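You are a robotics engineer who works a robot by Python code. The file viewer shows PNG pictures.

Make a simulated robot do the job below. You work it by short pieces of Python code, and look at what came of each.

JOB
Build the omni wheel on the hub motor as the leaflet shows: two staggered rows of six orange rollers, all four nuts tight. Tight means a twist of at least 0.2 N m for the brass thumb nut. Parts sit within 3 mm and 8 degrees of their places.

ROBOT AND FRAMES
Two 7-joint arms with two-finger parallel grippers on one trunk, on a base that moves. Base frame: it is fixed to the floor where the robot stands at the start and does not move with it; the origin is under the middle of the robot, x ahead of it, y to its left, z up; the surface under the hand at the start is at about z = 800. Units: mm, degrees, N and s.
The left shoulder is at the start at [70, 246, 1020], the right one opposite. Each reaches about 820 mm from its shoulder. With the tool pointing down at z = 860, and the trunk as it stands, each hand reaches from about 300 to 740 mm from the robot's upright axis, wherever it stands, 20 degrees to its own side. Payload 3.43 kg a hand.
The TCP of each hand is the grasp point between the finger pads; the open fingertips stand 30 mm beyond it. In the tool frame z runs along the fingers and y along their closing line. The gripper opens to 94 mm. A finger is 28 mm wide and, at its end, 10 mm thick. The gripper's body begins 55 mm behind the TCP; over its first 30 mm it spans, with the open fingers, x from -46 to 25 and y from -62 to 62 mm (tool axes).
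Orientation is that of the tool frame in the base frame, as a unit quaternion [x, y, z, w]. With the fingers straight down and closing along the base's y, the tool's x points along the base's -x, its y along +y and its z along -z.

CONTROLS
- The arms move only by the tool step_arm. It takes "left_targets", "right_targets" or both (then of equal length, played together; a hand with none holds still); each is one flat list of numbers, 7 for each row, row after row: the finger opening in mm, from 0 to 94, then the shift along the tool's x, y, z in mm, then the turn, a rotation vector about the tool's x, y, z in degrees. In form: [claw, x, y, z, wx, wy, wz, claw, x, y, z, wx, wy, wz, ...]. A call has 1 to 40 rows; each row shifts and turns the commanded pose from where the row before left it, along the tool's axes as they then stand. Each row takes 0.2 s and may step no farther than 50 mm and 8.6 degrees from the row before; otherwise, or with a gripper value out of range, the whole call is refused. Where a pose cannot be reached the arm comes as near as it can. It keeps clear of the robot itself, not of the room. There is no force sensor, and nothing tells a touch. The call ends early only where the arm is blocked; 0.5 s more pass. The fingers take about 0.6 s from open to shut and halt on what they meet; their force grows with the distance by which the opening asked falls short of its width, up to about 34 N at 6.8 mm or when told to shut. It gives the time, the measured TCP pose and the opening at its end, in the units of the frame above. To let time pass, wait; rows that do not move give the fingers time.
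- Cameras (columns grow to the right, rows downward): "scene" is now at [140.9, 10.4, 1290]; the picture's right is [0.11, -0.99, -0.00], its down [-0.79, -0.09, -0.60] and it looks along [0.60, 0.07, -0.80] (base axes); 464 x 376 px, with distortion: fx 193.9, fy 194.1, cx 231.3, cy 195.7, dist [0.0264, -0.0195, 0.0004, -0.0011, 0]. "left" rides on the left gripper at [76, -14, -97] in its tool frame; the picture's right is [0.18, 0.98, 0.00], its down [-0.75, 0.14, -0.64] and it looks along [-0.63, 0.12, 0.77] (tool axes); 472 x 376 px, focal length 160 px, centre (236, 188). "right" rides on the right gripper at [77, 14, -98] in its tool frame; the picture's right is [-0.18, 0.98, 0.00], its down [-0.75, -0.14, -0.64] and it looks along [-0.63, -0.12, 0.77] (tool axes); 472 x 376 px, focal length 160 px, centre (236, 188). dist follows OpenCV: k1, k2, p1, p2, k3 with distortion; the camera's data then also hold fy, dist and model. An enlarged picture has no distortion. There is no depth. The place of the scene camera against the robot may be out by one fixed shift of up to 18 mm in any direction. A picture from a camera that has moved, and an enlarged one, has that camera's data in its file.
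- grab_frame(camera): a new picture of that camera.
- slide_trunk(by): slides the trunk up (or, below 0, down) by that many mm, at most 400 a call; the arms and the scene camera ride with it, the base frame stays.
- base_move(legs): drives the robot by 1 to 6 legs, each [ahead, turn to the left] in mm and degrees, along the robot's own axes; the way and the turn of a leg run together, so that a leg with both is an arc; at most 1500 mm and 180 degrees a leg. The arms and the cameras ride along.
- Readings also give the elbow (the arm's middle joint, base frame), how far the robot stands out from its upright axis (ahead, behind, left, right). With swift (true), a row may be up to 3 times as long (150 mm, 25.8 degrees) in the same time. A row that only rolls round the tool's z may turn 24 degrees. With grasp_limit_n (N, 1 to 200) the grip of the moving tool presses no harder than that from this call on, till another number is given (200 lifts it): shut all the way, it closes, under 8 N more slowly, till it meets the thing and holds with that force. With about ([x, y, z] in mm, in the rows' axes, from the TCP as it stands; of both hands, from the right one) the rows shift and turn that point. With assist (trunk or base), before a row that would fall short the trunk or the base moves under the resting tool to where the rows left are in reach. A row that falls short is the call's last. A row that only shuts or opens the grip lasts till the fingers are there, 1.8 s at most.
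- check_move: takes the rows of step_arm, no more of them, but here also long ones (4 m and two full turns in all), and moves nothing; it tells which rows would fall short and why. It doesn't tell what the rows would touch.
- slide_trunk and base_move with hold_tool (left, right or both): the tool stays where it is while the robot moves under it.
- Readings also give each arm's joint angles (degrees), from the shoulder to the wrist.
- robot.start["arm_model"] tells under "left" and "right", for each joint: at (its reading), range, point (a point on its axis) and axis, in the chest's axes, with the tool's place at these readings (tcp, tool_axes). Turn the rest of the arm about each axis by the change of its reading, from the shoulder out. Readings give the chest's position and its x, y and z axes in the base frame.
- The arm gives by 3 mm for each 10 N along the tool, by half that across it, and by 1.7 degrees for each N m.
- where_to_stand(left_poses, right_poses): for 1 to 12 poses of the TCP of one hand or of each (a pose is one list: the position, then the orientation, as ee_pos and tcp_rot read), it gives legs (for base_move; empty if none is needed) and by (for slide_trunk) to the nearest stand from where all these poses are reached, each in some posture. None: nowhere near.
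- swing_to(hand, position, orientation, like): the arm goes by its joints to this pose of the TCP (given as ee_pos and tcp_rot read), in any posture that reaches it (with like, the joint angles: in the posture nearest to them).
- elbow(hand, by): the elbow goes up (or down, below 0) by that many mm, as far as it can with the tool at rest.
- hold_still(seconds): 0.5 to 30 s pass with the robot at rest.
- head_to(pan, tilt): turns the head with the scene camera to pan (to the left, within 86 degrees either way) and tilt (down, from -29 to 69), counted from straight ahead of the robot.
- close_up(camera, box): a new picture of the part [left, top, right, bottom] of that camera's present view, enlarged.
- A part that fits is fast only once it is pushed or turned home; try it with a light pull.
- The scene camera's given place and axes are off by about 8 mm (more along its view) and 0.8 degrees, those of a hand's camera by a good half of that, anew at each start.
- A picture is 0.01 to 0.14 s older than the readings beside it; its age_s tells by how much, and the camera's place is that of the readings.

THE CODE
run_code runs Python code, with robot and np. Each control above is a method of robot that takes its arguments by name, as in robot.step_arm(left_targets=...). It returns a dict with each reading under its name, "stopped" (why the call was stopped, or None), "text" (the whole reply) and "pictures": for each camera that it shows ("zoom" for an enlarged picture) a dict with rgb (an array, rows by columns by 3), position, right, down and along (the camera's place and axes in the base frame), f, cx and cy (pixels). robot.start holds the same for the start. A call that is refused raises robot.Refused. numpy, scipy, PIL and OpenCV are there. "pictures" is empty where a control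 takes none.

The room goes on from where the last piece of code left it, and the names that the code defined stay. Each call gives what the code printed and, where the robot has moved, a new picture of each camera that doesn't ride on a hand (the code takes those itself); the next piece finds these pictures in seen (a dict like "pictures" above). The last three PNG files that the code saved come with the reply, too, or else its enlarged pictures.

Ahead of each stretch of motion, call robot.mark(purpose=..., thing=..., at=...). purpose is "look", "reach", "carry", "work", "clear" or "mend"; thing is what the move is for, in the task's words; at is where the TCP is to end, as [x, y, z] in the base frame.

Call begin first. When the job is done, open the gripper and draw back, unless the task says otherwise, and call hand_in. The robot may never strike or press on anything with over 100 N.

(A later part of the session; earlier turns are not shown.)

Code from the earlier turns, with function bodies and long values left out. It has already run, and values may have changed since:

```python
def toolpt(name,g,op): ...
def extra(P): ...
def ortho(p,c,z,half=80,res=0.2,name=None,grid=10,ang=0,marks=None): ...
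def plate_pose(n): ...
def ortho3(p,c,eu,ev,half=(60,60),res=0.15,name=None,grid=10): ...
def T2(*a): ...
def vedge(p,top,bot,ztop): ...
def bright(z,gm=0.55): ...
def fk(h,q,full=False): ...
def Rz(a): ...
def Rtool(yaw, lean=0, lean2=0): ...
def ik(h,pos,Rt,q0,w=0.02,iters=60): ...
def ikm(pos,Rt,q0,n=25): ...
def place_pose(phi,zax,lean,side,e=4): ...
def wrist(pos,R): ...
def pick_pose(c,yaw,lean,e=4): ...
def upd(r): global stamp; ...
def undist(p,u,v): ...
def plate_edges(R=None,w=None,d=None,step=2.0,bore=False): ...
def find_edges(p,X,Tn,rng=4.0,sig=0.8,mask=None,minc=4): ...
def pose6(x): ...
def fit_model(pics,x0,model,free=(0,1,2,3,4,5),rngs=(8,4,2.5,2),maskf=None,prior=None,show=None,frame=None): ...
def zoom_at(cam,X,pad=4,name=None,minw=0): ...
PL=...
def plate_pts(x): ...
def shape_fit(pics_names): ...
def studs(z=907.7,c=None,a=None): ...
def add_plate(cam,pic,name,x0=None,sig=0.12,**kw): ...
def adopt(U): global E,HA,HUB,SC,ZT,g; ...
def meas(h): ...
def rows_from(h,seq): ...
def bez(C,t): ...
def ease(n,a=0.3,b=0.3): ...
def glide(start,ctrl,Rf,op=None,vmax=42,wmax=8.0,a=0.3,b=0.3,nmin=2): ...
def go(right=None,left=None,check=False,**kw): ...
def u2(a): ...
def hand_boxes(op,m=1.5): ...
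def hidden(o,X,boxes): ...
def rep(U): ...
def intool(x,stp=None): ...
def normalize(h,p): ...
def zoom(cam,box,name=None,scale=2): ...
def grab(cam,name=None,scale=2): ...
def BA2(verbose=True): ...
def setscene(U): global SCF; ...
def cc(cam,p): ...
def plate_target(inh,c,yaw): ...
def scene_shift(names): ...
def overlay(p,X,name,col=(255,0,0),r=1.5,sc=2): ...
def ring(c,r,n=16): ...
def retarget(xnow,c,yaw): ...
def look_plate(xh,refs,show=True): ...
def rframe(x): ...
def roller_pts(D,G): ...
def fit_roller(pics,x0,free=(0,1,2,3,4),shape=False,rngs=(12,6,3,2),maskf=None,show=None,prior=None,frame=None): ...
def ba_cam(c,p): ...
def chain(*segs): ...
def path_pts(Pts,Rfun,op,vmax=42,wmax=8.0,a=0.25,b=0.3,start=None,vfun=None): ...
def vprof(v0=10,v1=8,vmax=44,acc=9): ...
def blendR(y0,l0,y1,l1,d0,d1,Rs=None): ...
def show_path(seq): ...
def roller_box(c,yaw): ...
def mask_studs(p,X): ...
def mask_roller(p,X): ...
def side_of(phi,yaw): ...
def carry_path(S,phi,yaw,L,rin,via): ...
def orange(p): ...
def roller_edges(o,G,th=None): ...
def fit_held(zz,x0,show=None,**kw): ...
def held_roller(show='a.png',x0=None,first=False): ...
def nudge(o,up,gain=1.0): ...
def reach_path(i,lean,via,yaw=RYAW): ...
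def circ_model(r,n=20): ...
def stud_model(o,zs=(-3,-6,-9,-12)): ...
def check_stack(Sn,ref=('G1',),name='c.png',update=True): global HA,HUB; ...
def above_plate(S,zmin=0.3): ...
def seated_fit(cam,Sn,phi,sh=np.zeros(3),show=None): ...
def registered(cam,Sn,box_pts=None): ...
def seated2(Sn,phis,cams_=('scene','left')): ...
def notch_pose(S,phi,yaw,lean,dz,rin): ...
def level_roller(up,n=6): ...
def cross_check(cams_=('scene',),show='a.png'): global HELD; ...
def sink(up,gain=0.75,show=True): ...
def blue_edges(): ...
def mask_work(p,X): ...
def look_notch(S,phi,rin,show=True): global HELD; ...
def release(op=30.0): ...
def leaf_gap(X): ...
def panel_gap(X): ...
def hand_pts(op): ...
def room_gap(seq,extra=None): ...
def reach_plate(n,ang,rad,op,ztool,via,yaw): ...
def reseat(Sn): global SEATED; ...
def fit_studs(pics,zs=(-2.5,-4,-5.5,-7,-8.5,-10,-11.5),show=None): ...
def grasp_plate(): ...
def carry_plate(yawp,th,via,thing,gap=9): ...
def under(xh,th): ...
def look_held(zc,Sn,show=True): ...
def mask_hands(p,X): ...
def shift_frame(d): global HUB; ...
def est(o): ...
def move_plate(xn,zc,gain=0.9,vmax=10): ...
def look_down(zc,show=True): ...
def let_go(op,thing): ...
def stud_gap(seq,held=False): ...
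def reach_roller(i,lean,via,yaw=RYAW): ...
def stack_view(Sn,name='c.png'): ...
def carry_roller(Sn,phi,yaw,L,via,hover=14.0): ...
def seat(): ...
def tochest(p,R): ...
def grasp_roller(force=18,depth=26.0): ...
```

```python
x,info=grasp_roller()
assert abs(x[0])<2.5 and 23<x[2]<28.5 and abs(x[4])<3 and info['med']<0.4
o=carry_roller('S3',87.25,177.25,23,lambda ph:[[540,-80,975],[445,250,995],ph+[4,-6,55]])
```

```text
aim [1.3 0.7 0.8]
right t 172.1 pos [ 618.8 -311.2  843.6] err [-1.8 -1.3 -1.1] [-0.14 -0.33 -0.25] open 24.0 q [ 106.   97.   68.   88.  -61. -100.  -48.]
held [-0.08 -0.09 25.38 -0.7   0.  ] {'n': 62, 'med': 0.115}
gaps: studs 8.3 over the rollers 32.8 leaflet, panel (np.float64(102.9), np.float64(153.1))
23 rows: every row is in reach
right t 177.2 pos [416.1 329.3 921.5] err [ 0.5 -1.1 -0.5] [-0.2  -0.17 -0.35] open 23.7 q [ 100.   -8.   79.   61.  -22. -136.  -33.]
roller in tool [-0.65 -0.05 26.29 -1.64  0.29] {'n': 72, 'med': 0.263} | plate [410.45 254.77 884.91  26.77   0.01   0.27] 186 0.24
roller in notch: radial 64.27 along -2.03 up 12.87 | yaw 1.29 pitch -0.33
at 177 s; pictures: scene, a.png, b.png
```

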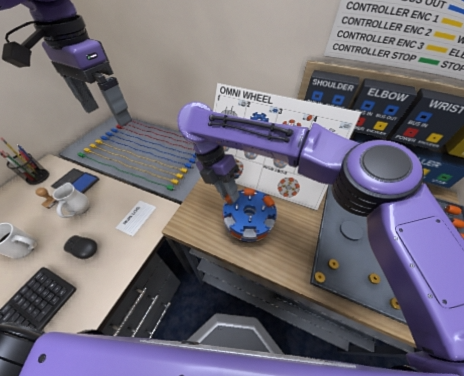

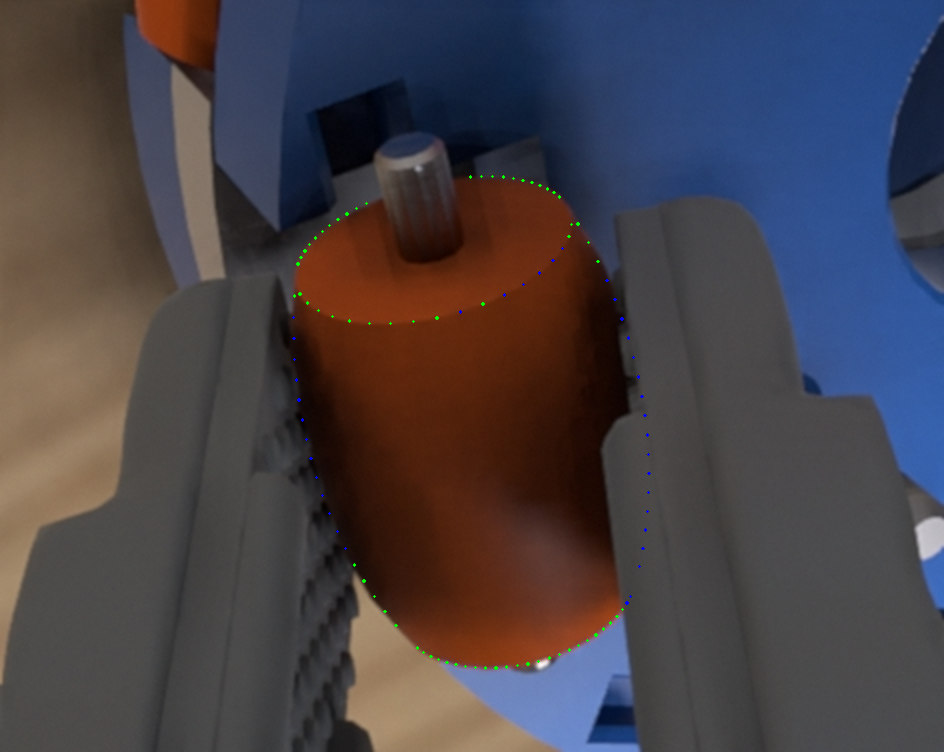

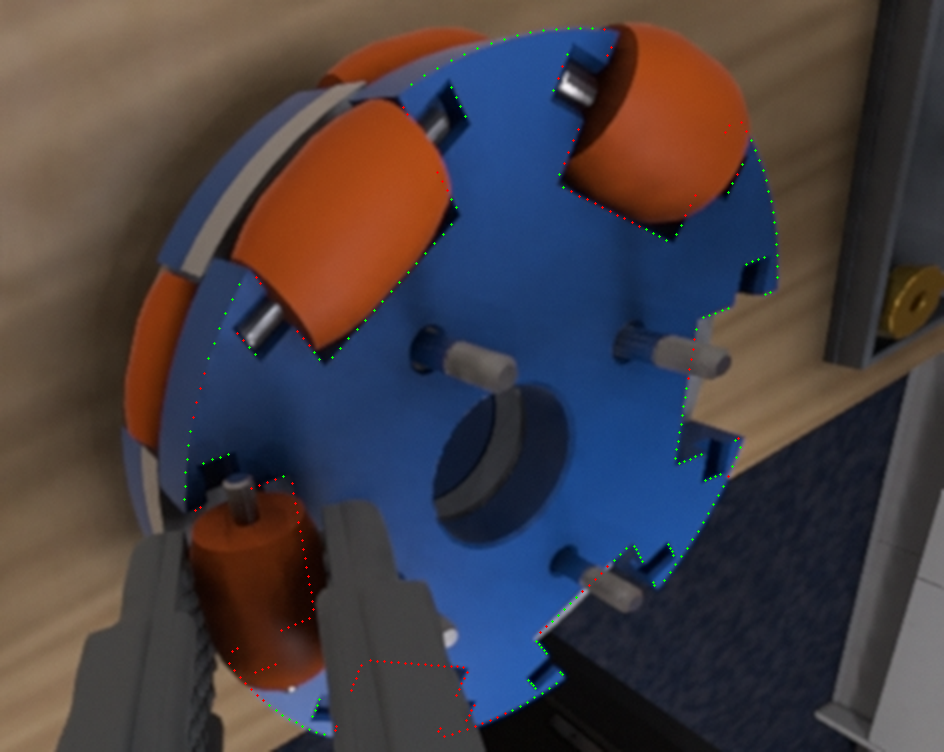

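```python
ok=seat()
```

```text
right t 178.0 pos [416.1 330.8 920.3] err [ 1.7  0.4 -0.3] [-0.09 -0.2  -0.14] open 23.7 q [ 100.   -8.   78.   61.  -22. -136.  -33.]
roller in tool [-0.64 -0.06 26.28 -1.69  0.29] {'n': 70, 'med': 0.272} | plate [410.95 255.94 884.69  26.78   0.08   0.26] 178 0.22
roller in notch: radial 64.68 along -0.90 up 12.18 | yaw 0.57 pitch -0.34
right t 179.2 pos [414.8 328.3 907.5] err [ 1.2 -1.7 -0.5] [-0.1  -0.36 -0.34] open 23.7 q [  99.   -8.   78.   62.  -24. -134.  -33.]
roller in tool [-0.67 -0.12 26.27 -1.93  0.4 ] {'n': 44, 'med': 0.262} | plate [411.09 255.07 884.69  26.74   0.09   0.17] 180 0.21
roller in notch: radial 64.00 along 0.76 up -1.03 | yaw 0.76 pitch -0.33
good
at 179 s; pictures: scene, a.png, b.png
```

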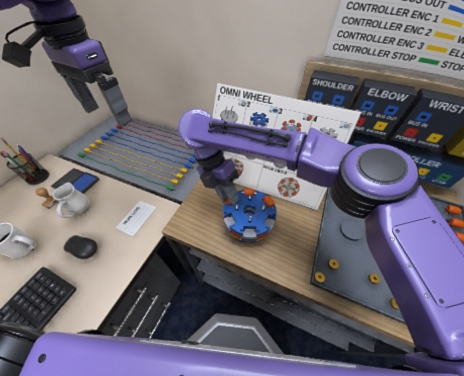

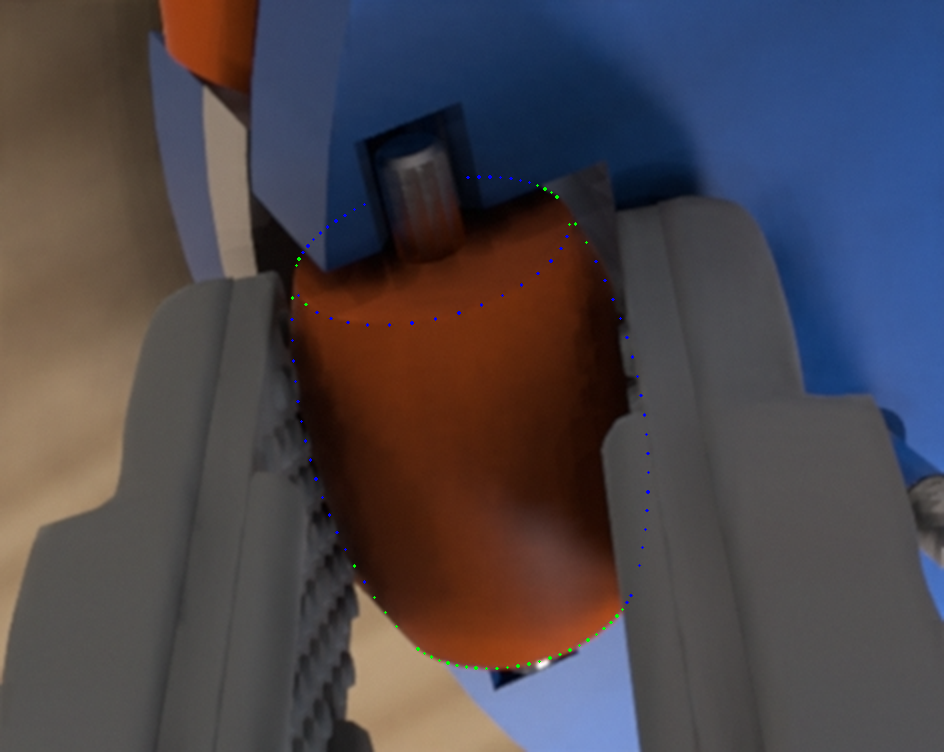

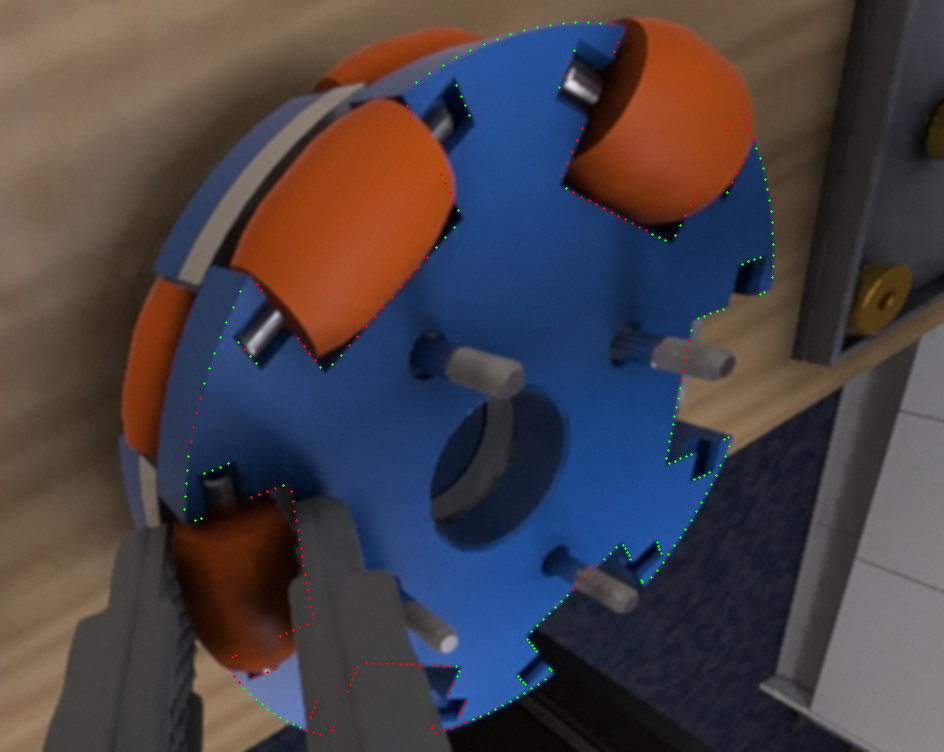

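```python
release(30.5)
reach_roller(9,0,[[460,200,995],[640,-130,950]])
seated2('S3',[87.25]); stack_view('S3')
```

```text
right t 180.3 pos [412.7 330.  909. ] err [-1.  -1.3  0.1] [-0.1  -0.36 -0.34] open 30.2 q [  99.   -9.   78.   61.  -24. -134.  -34.]
gaps: studs 8.2 leaflet, panel (np.float64(68.9), np.float64(98.9))
23 rows: every row is in reach
right t 185.3 pos [ 670.2 -308.4  875.3] err [-1.7 -3.3 -0.9] [-0.08 -0.09  0.  ] open 37.9 q [ 109.   86.   67.   74.  -55. -104.  -51.]
roller [ 671.09 -306.33  817.16   95.94    0.23] {'n': 100, 'med': 0.161} in tool [-1.52 -0.98 58.68]
phi 87 radial 63.87 along 0.87 up -2.82 yaw 0.2 pitch 0.4 {'n': 110, 'med': 0.194}
stack (scene) [411.65 256.15 884.02  26.75  -0.11  -0.01] 252 0.11
at 185 s; pictures: scene, a.png, c.png
```

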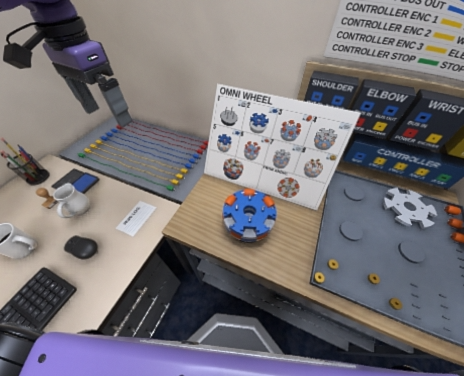

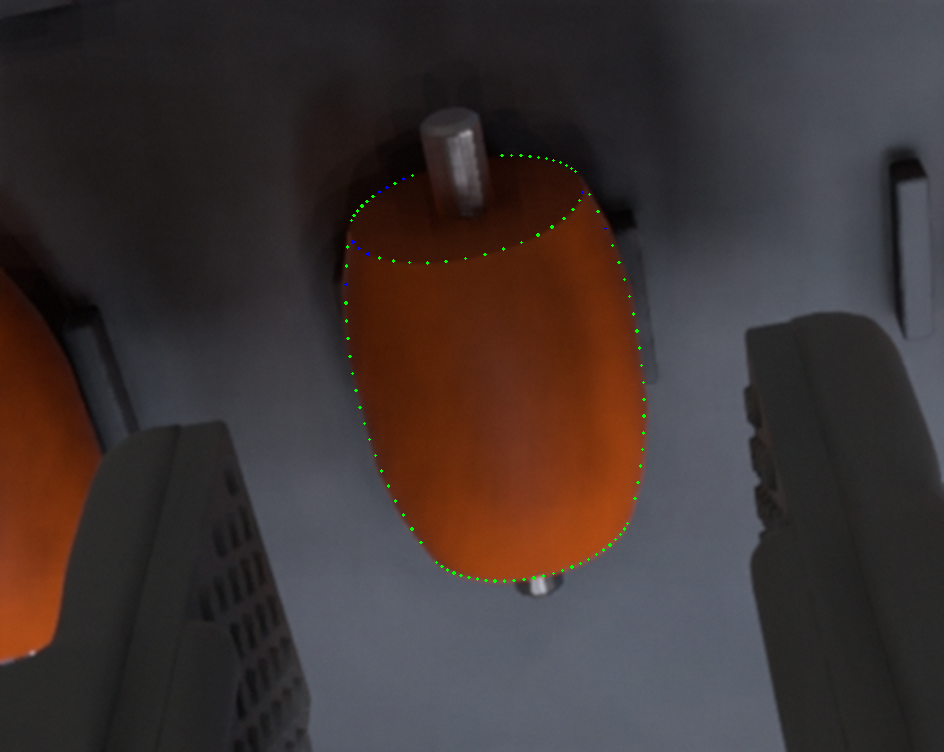

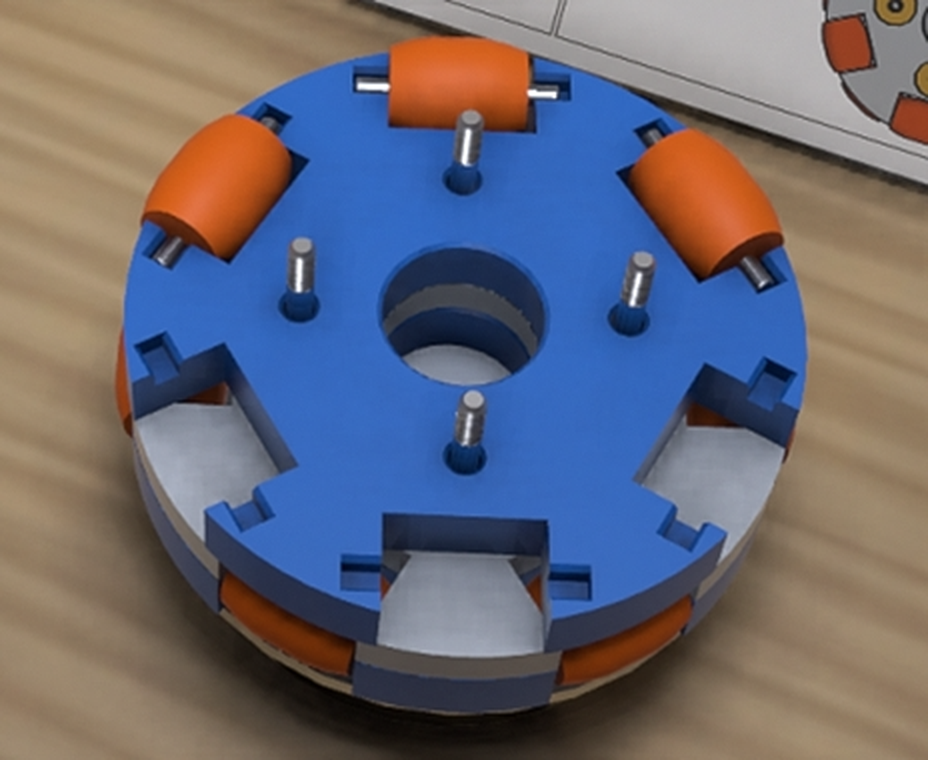

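```python
PL['S3']=[411.6,256.2,884.6,27.0,0,0]
x,info=grasp_roller()
assert abs(x[0])<2.5 and 23<x[2]<28.5 and abs(x[4])<3 and info['med']<0.4
o=carry_roller('S3',147.0,57.0,26,lambda ph:[[590,-90,975],[400,215,995],ph+[2,-8,55]])
```

```text
aim [ 0.8  1.6 -0.7]
right t 187.6 pos [ 671.3 -305.2  843.2] err [-1.2 -1.2 -0.5] [-0.08 -0.09  0.  ] open 24.1 q [106.  85.  64.  74. -56. -97. -54.]
held [ 1.23 -0.06 25.32  0.04  0.  ] {'n': 61, 'med': 0.097}
gaps: studs 8.6 over the rollers 32.3 leaflet, panel (np.float64(105.4), np.float64(102.1))
23 rows: every row is in reach
right t 192.6 pos [350.7 297.7 921.8] err [ 1.5 -0.5  0.5] [ 0.11 -0.22 -0.22] open 24.1 q [ 121.   -6.   68.   96.  -39. -106.   93.]
roller in tool [ 1.07 -0.11 25.35  0.22  0.42] {'n': 62, 'med': 0.098} | plate [411.83 255.89 884.91  26.74  -0.15  -0.01] 185 0.16
roller in notch: radial 63.46 along -0.49 up 14.39 | yaw -0.29 pitch -0.01
at 193 s; pictures: scene, a.png, b.png
```

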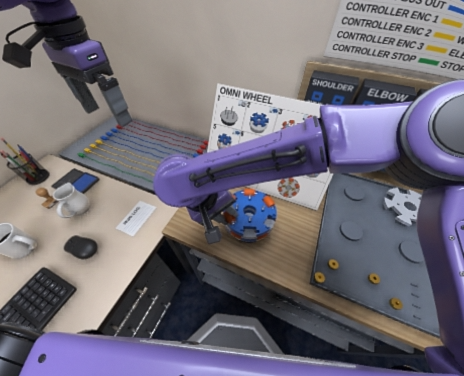

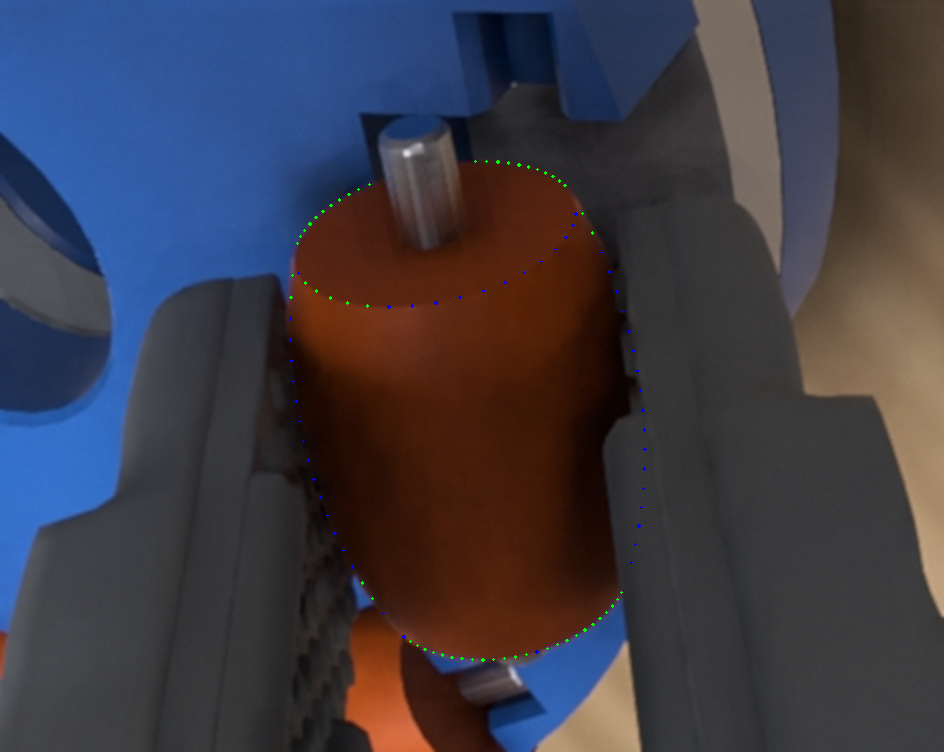

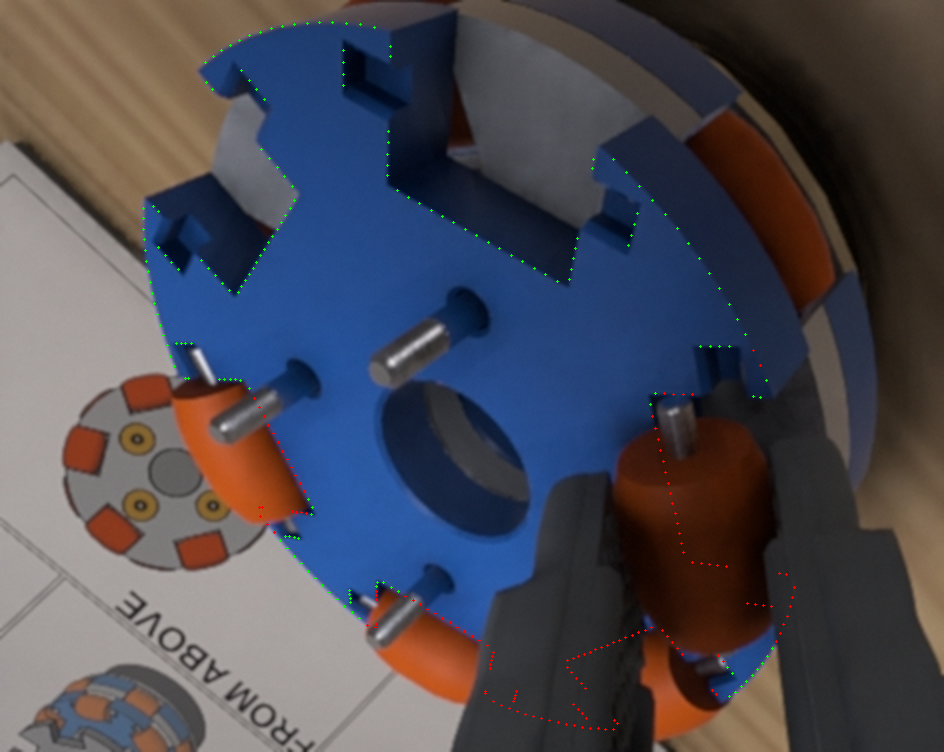

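```python
ok=seat()
```

```text
right t 193.8 pos [349.1 297.  907.5] err [ 0.5 -1.1  0.8] [ 0.11 -0.22 -0.22] open 24.1 q [ 119.   -7.   68.   96.  -42. -105.   94.]
roller in tool [ 1.08 -0.12 25.34  0.03  0.25] {'n': 54, 'med': 0.179} | plate [411.   255.59 884.45  26.75  -0.04  -0.  ] 184 0.19
roller in notch: radial 63.92 along 0.07 up -0.07 | yaw -0.06 pitch -0.01
good
at 194 s; pictures: scene, a.png, b.png
```

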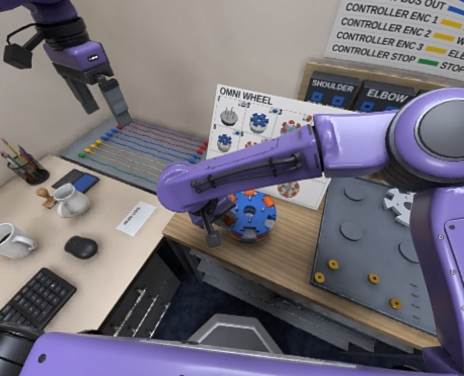

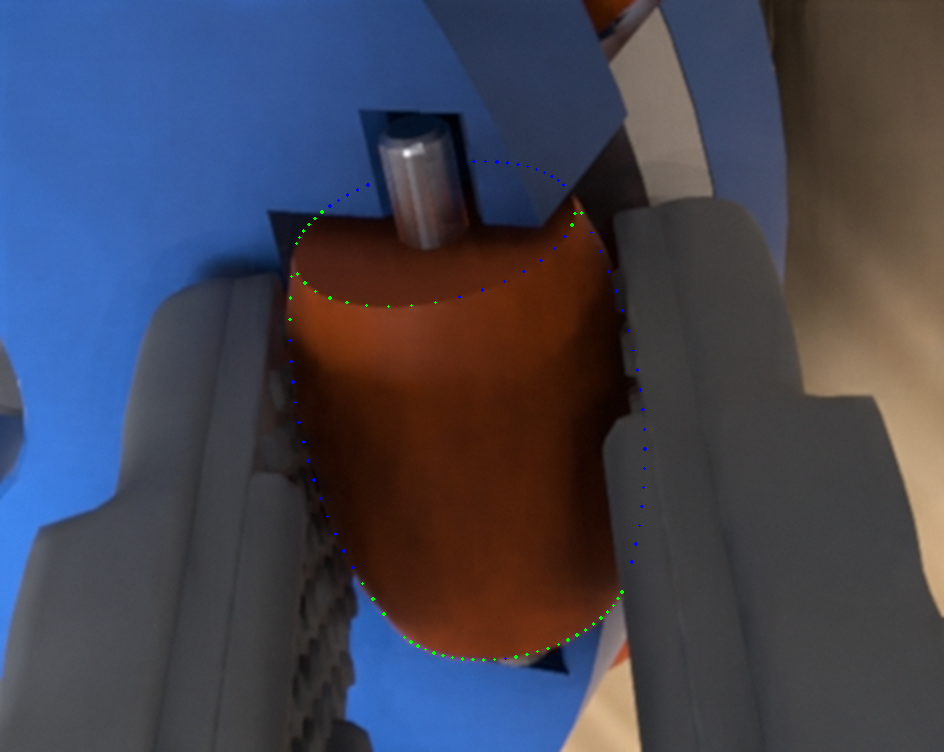

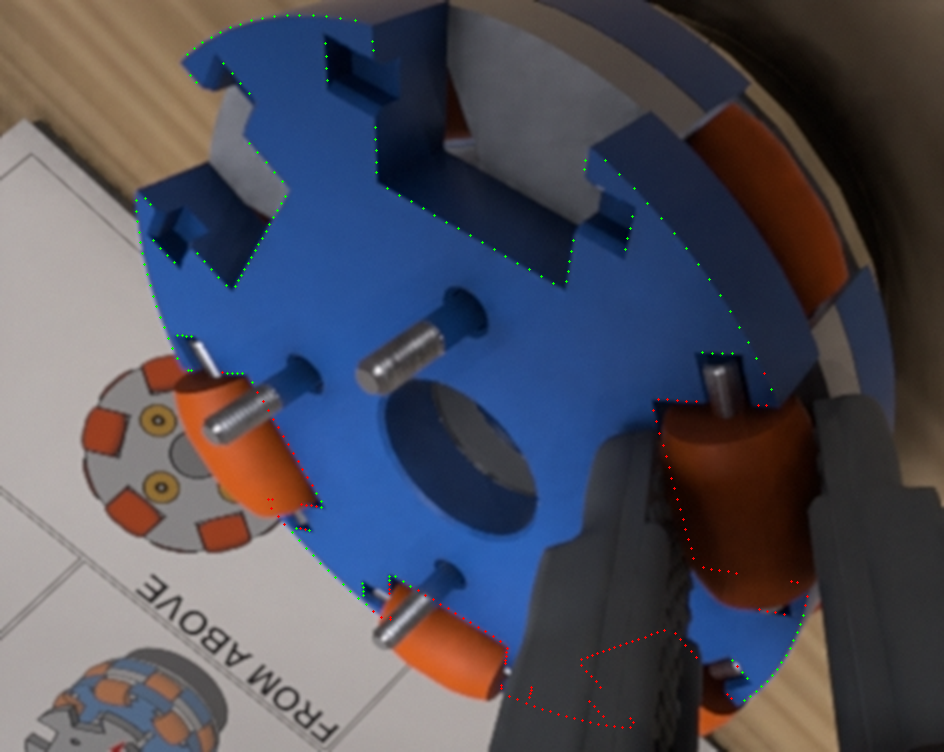

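```python
release(30.5)
reach_roller(10,0,[[410,170,995],[680,-140,960]])
seated2('S3',[147.0]); stack_view('S3')
```

```text
right t 195.1 pos [349.3 298.9 905.8] err [ 1.8  0.  -0.9] [ 0.01 -0.27 -0.23] open 30.2 q [ 119.   -7.   68.   96.  -42. -105.   94.]
gaps: studs 10.3 leaflet, panel (np.float64(88.4), np.float64(52.3))
24 rows: every row is in reach
right t 200.6 pos [ 722.3 -302.3  876.9] err [-1.5 -2.5  0.7] [ 0.02 -0.32 -0.25] open 38.1 q [ 101.   73.   71.   56.  -51. -102.  -58.]
roller [ 722.39 -300.92  818.46   95.92    0.24] {'n': 101, 'med': 0.162} in tool [-0.79 -0.3  58.55]
phi 147 radial 63.87 along -0.34 up -2.94 yaw -1.0 pitch -0.1 {'n': 105, 'med': 0.23}
stack (scene) [411.72 256.18 884.43  26.77  -0.01  -0.14] 228 0.12
at 201 s; pictures: scene, a.png, c.png
```

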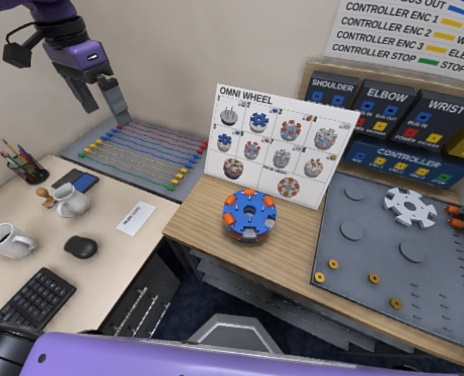

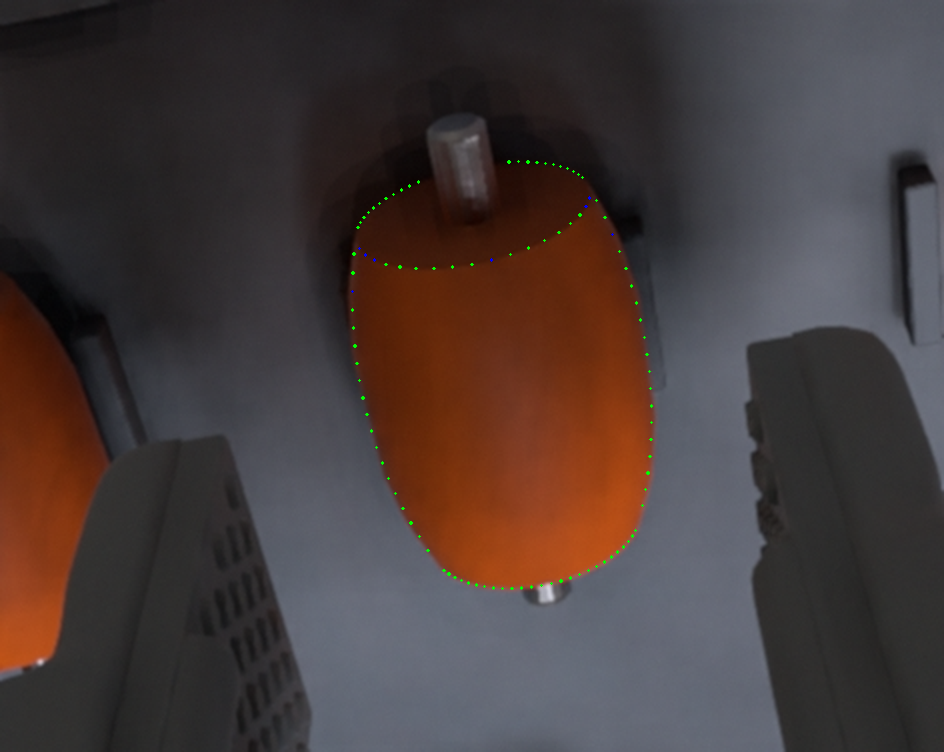

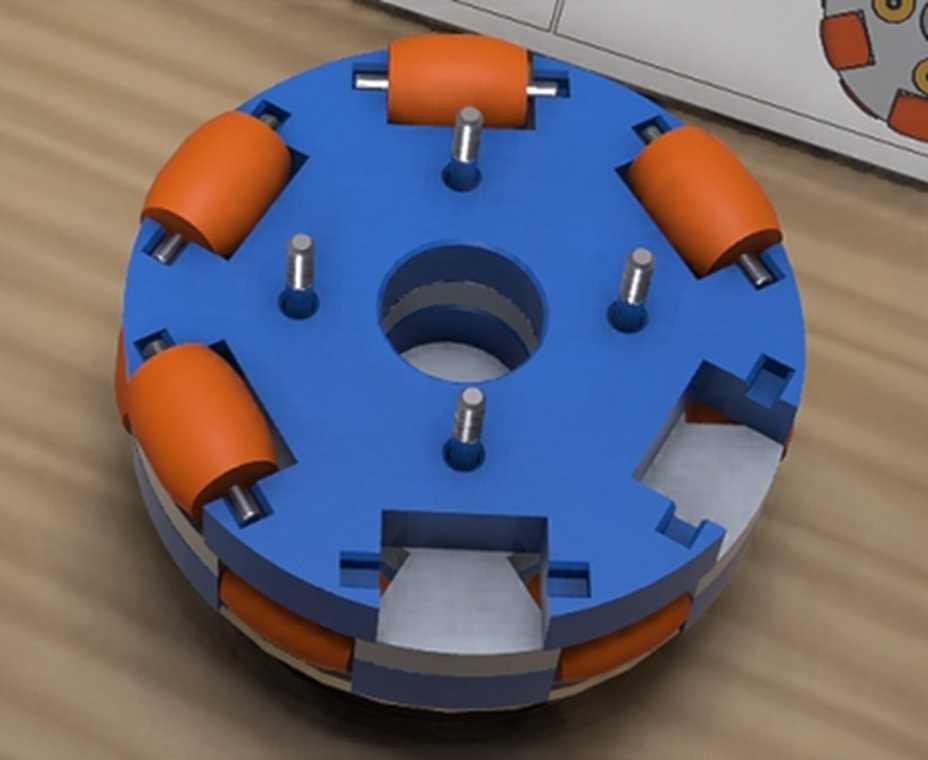

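```python
x,info=grasp_roller(depth=27.0)
assert abs(x[0])<2.5 and 23<x[2]<28.5 and abs(x[4])<3 and info['med']<0.4
o=carry_roller('S3',206.8,116.8,34,lambda ph:[[620,-110,975],[400,110,980],ph+[-2,-12,55]])
```

```text
aim [ 0.2  0.8 -0.5]
right t 202.9 pos [ 722.1 -301.   844.6] err [-1.9 -1.8 -0.2] [ 0.09 -0.24 -0.25] open 24.0 q [ 98.  72.  70.  55. -51. -96. -61.]
held [ 0.36 -0.06 27.38 -0.35 -0.  ] {'n': 59, 'med': 0.16}
gaps: studs 6.2 over the rollers 32.0 leaflet, panel (np.float64(115.9), np.float64(51.9))
22 rows: right hand would fall short: row 14, 15, 16 (row 14: joint 4 at its end (1 is at the shoulder); short by 22.0 mm and 2.0 degrees; another posture of the arm reaches the last pose; with assist the robot looks for a place from which the rows are in reach)
[ 724 -299  858] [ 724 -299  879] [ 717 -286  901] [ 701 -257  918] [ 681 -222  933] [ 661 -186  947] [ 638 -150  957] [ 613 -116  965] [586 -82 971] [557 -50 975] [528 -18 977] [497  13 978] [467  44 978] [437  76 979] [408 108 979] [382 141 979] [361 172 977] [346 198 971] [339 214 956] [340 219 939] [340 220 927] [341 221 921]
Traceback (most recent call last):
  File "code107", line 3, in <module>
    o=carry_roller('S3',206.8,116.8,34,lambda ph:[[620,-110,975],[400,110,980],ph+[-2,-12,55]])
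  File "code88", line 18, in carry_roller
    if 'every row is in reach' not in r['text'] or dm<2 or min(gp)<8 or low<4: show_path(seq); raise RuntimeError('reach')
                                                                                               ^^^^^^^^^^^^^^^^^^^^^^^^^^^
RuntimeError: reach
at 203 s; pictures: scene, b.png
```

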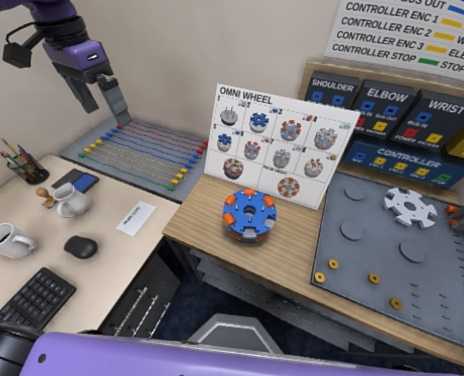

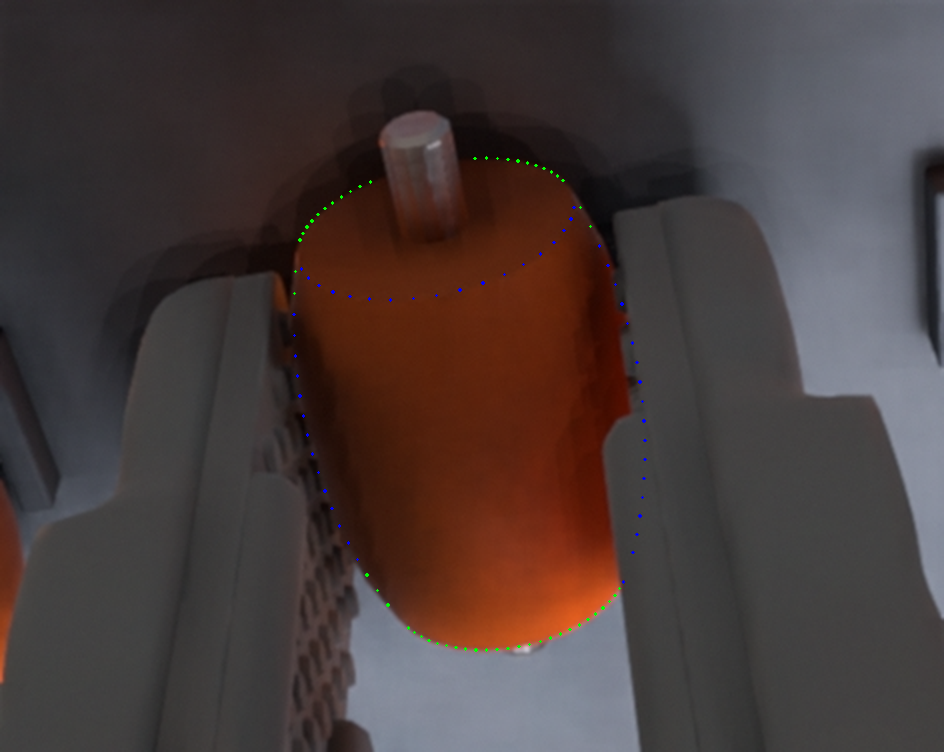

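```python
o=carry_roller('S3',206.8,116.8,34,lambda ph:[[630,-70,975],[440,185,982],ph+[2,-2,55]])
```

```text
gaps: studs 6.2 over the rollers 33.4 leaflet, panel (np.float64(68.8), np.float64(51.9))
23 rows: every row is in reach
right t 207.9 pos [341.1 219.6 919.1] err [ 0.6 -1.1 -2.2] [ 0.09 -0.36 -0.5 ] open 24.0 q [ 114.   21.   75.  136.  -80. -100.   57.]
roller in tool [ 0.28 -0.09 27.48 -0.08  0.21] {'n': 69, 'med': 0.198} | plate [411.77 255.83 883.71  26.67  -0.08  -0.07] 153 0.2
roller in notch: radial 63.98 along 1.44 up 13.22 | yaw -0.46 pitch 0.03
at 208 s; pictures: scene, a.png, b.png
```

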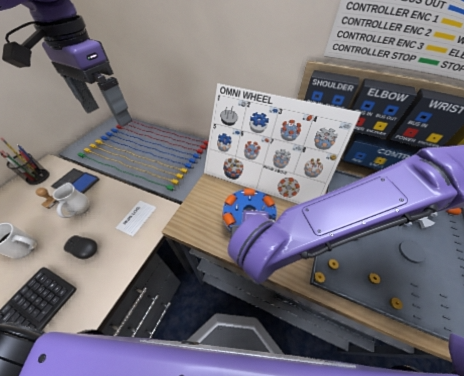

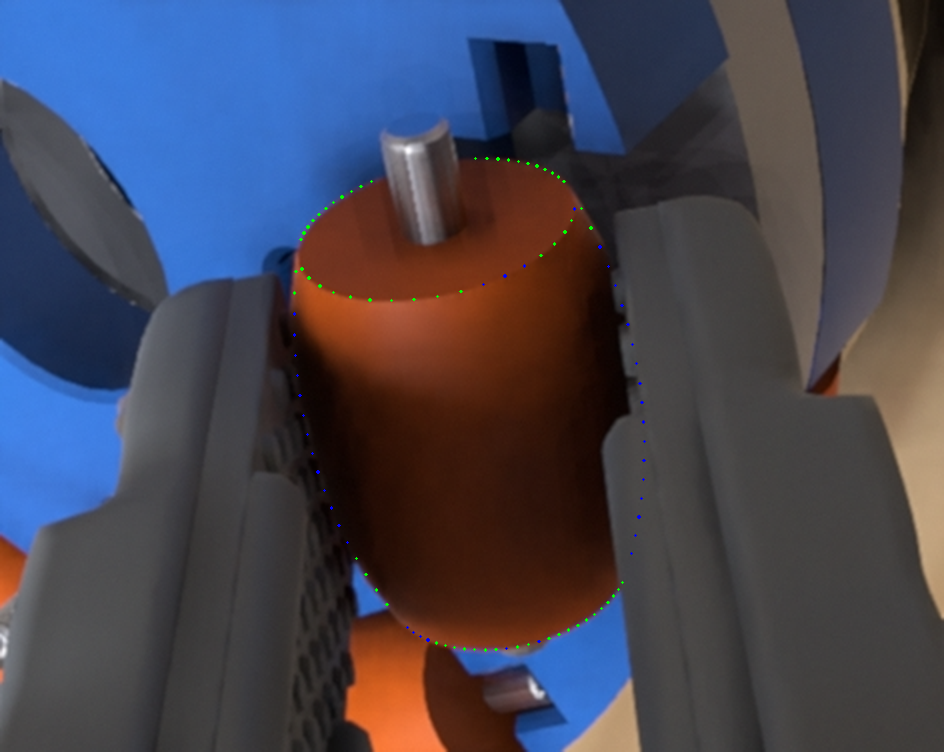

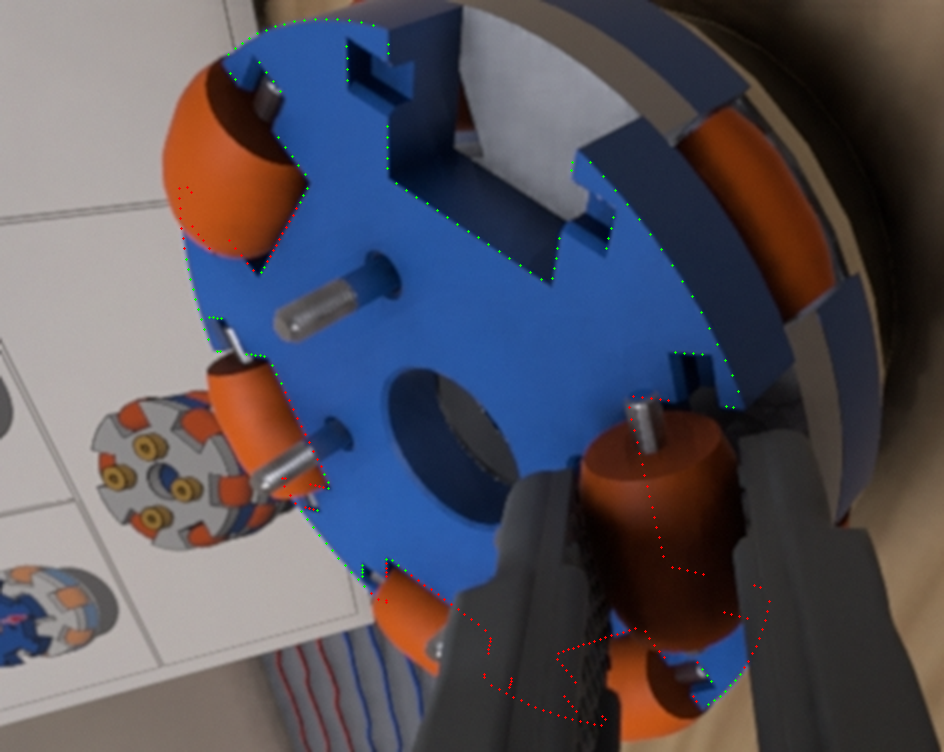

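```python
ok=seat()
```

```text
right t 208.8 pos [340.2 221.  917.8] err [ 0.2 -0.6 -1.7] [ 0.09 -0.36 -0.5 ] open 24.0 q [ 114.   21.   74.  136.  -81. -100.   57.]
roller in tool [ 0.31 -0.1  27.43 -0.02  0.24] {'n': 69, 'med': 0.18} | plate [411.63 256.34 884.59  26.67  -0.05  -0.02] 156 0.19
roller in notch: radial 64.18 along 0.05 up 11.39 | yaw -0.50 pitch 0.08
right t 210.0 pos [341.3 220.5 907. ] err [ 1.3 -1.1 -0.7] [ 0.17 -0.28 -0.53] open 24.0 q [113.  20.  73. 136. -83. -99.  58.]
roller in tool [ 0.33 -0.12 27.41 -0.26  0.1 ] {'n': 59, 'med': 0.205} | plate [412.23 256.12 884.68  26.72  -0.02  -0.01] 161 0.19
roller in notch: radial 63.55 along 0.76 up 0.13 | yaw -0.28 pitch 0.04
good
at 210 s; pictures: scene, a.png, b.png
```

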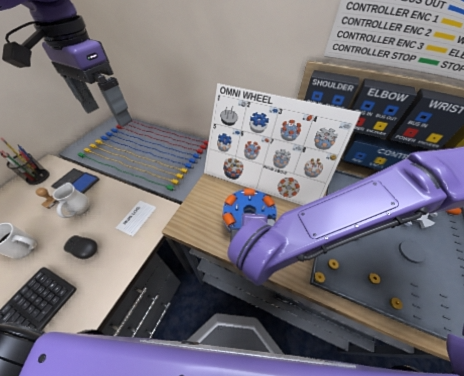

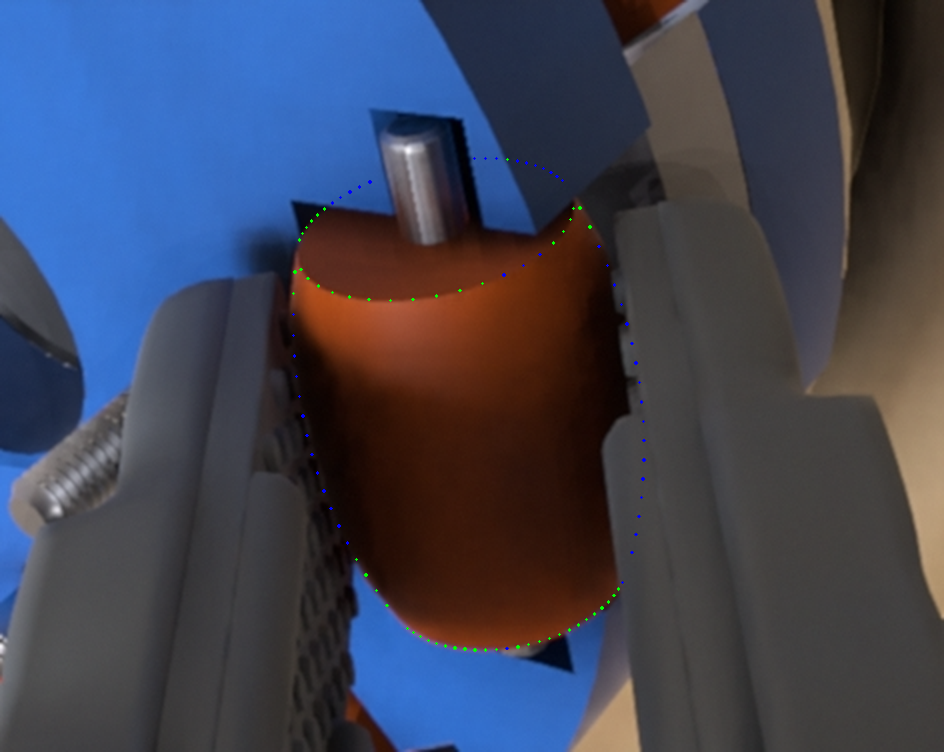

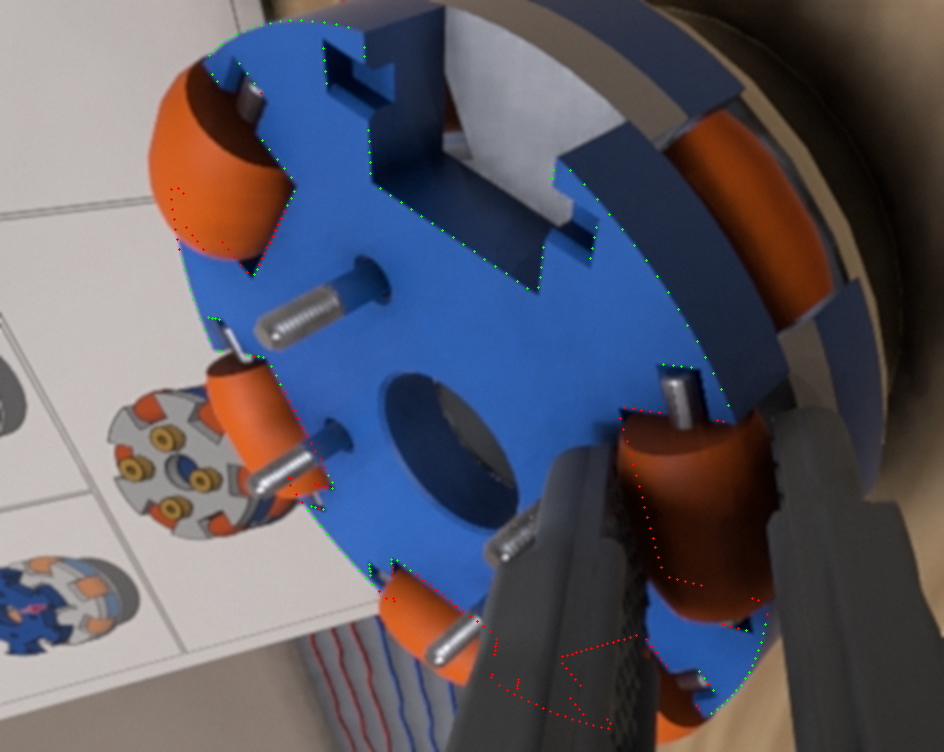

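```python
release(30.5)
for L in (0,4,6,8,10,12):
    seq,pp=reach_path(11,L,[[440,185,985],[700,-130,965]]); 
    print(L,room_gap(seq+[(pp,seq[-1][1],26)]),round(stud_gap(seq),1),end=' '); go(seq+[(pp,seq[-1][1],38)],check=True)
```

```text
right t 211.1 pos [339.7 220.4 907.4] err [ 0.8 -0.6 -0.3] [ 0.17 -0.28 -0.53] open 30.3 q [113.  20.  73. 136. -83. -99.  58.]
0 (np.float64(55.9), np.float64(1.3)) 8.5 24 rows: every row is in reach
4 (np.float64(56.2), np.float64(7.1)) 8.5 24 rows: every row is in reach
6 (np.float64(56.3), np.float64(10.1)) 8.5 24 rows: every row is in reach
8 (np.float64(56.5), np.float64(13.1)) 8.5 24 rows: every row is in reach
10 (np.float64(56.6), np.float64(16.2)) 8.5 24 rows: every row is in reach
12 (np.float64(56.8), np.float64(18.6)) 8.5 24 rows: every row is in reach
at 211 s; pictures: scene
```

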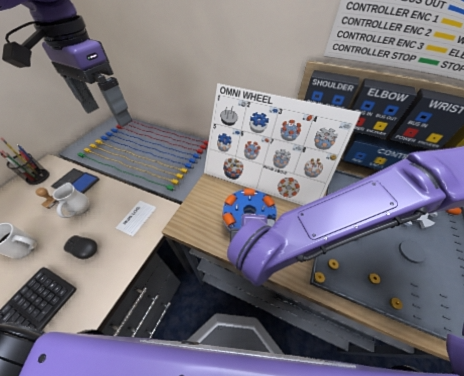

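```python
reach_roller(11,10,[[440,185,985],[700,-130,965]])
seated2('S3',[206.8]); stack_view('S3'); g=grab('right'); 
from PIL import Image
Image.fromarray(g['rgb']).resize((944,752)).save('b.png')
```

```text
gaps: studs 8.5 leaflet, panel (np.float64(56.6), np.float64(16.2))
23 rows: every row is in reach
right t 216.1 pos [ 768.9 -296.6  875.4] err [-1.1 -1.6 -0.4] [ 0.08 -0.48 -0.13] open 38.2 q [ 94.  70.  79.  50. -58. -89. -66.]
roller [ 774.71 -294.3   818.36   95.85    0.18] {'n': 96, 'med': 0.185} in tool [-1.72  4.64 57.22]
phi 207 radial 63.65 along 0.80 up -2.81 yaw 0.4 pitch -0.3 {'n': 94, 'med': 0.187}
stack (scene) [411.66 256.26 881.97  26.78  -0.01  -0.17] 188 0.11
at 216 s; pictures: scene, a.png, c.png, b.png
```

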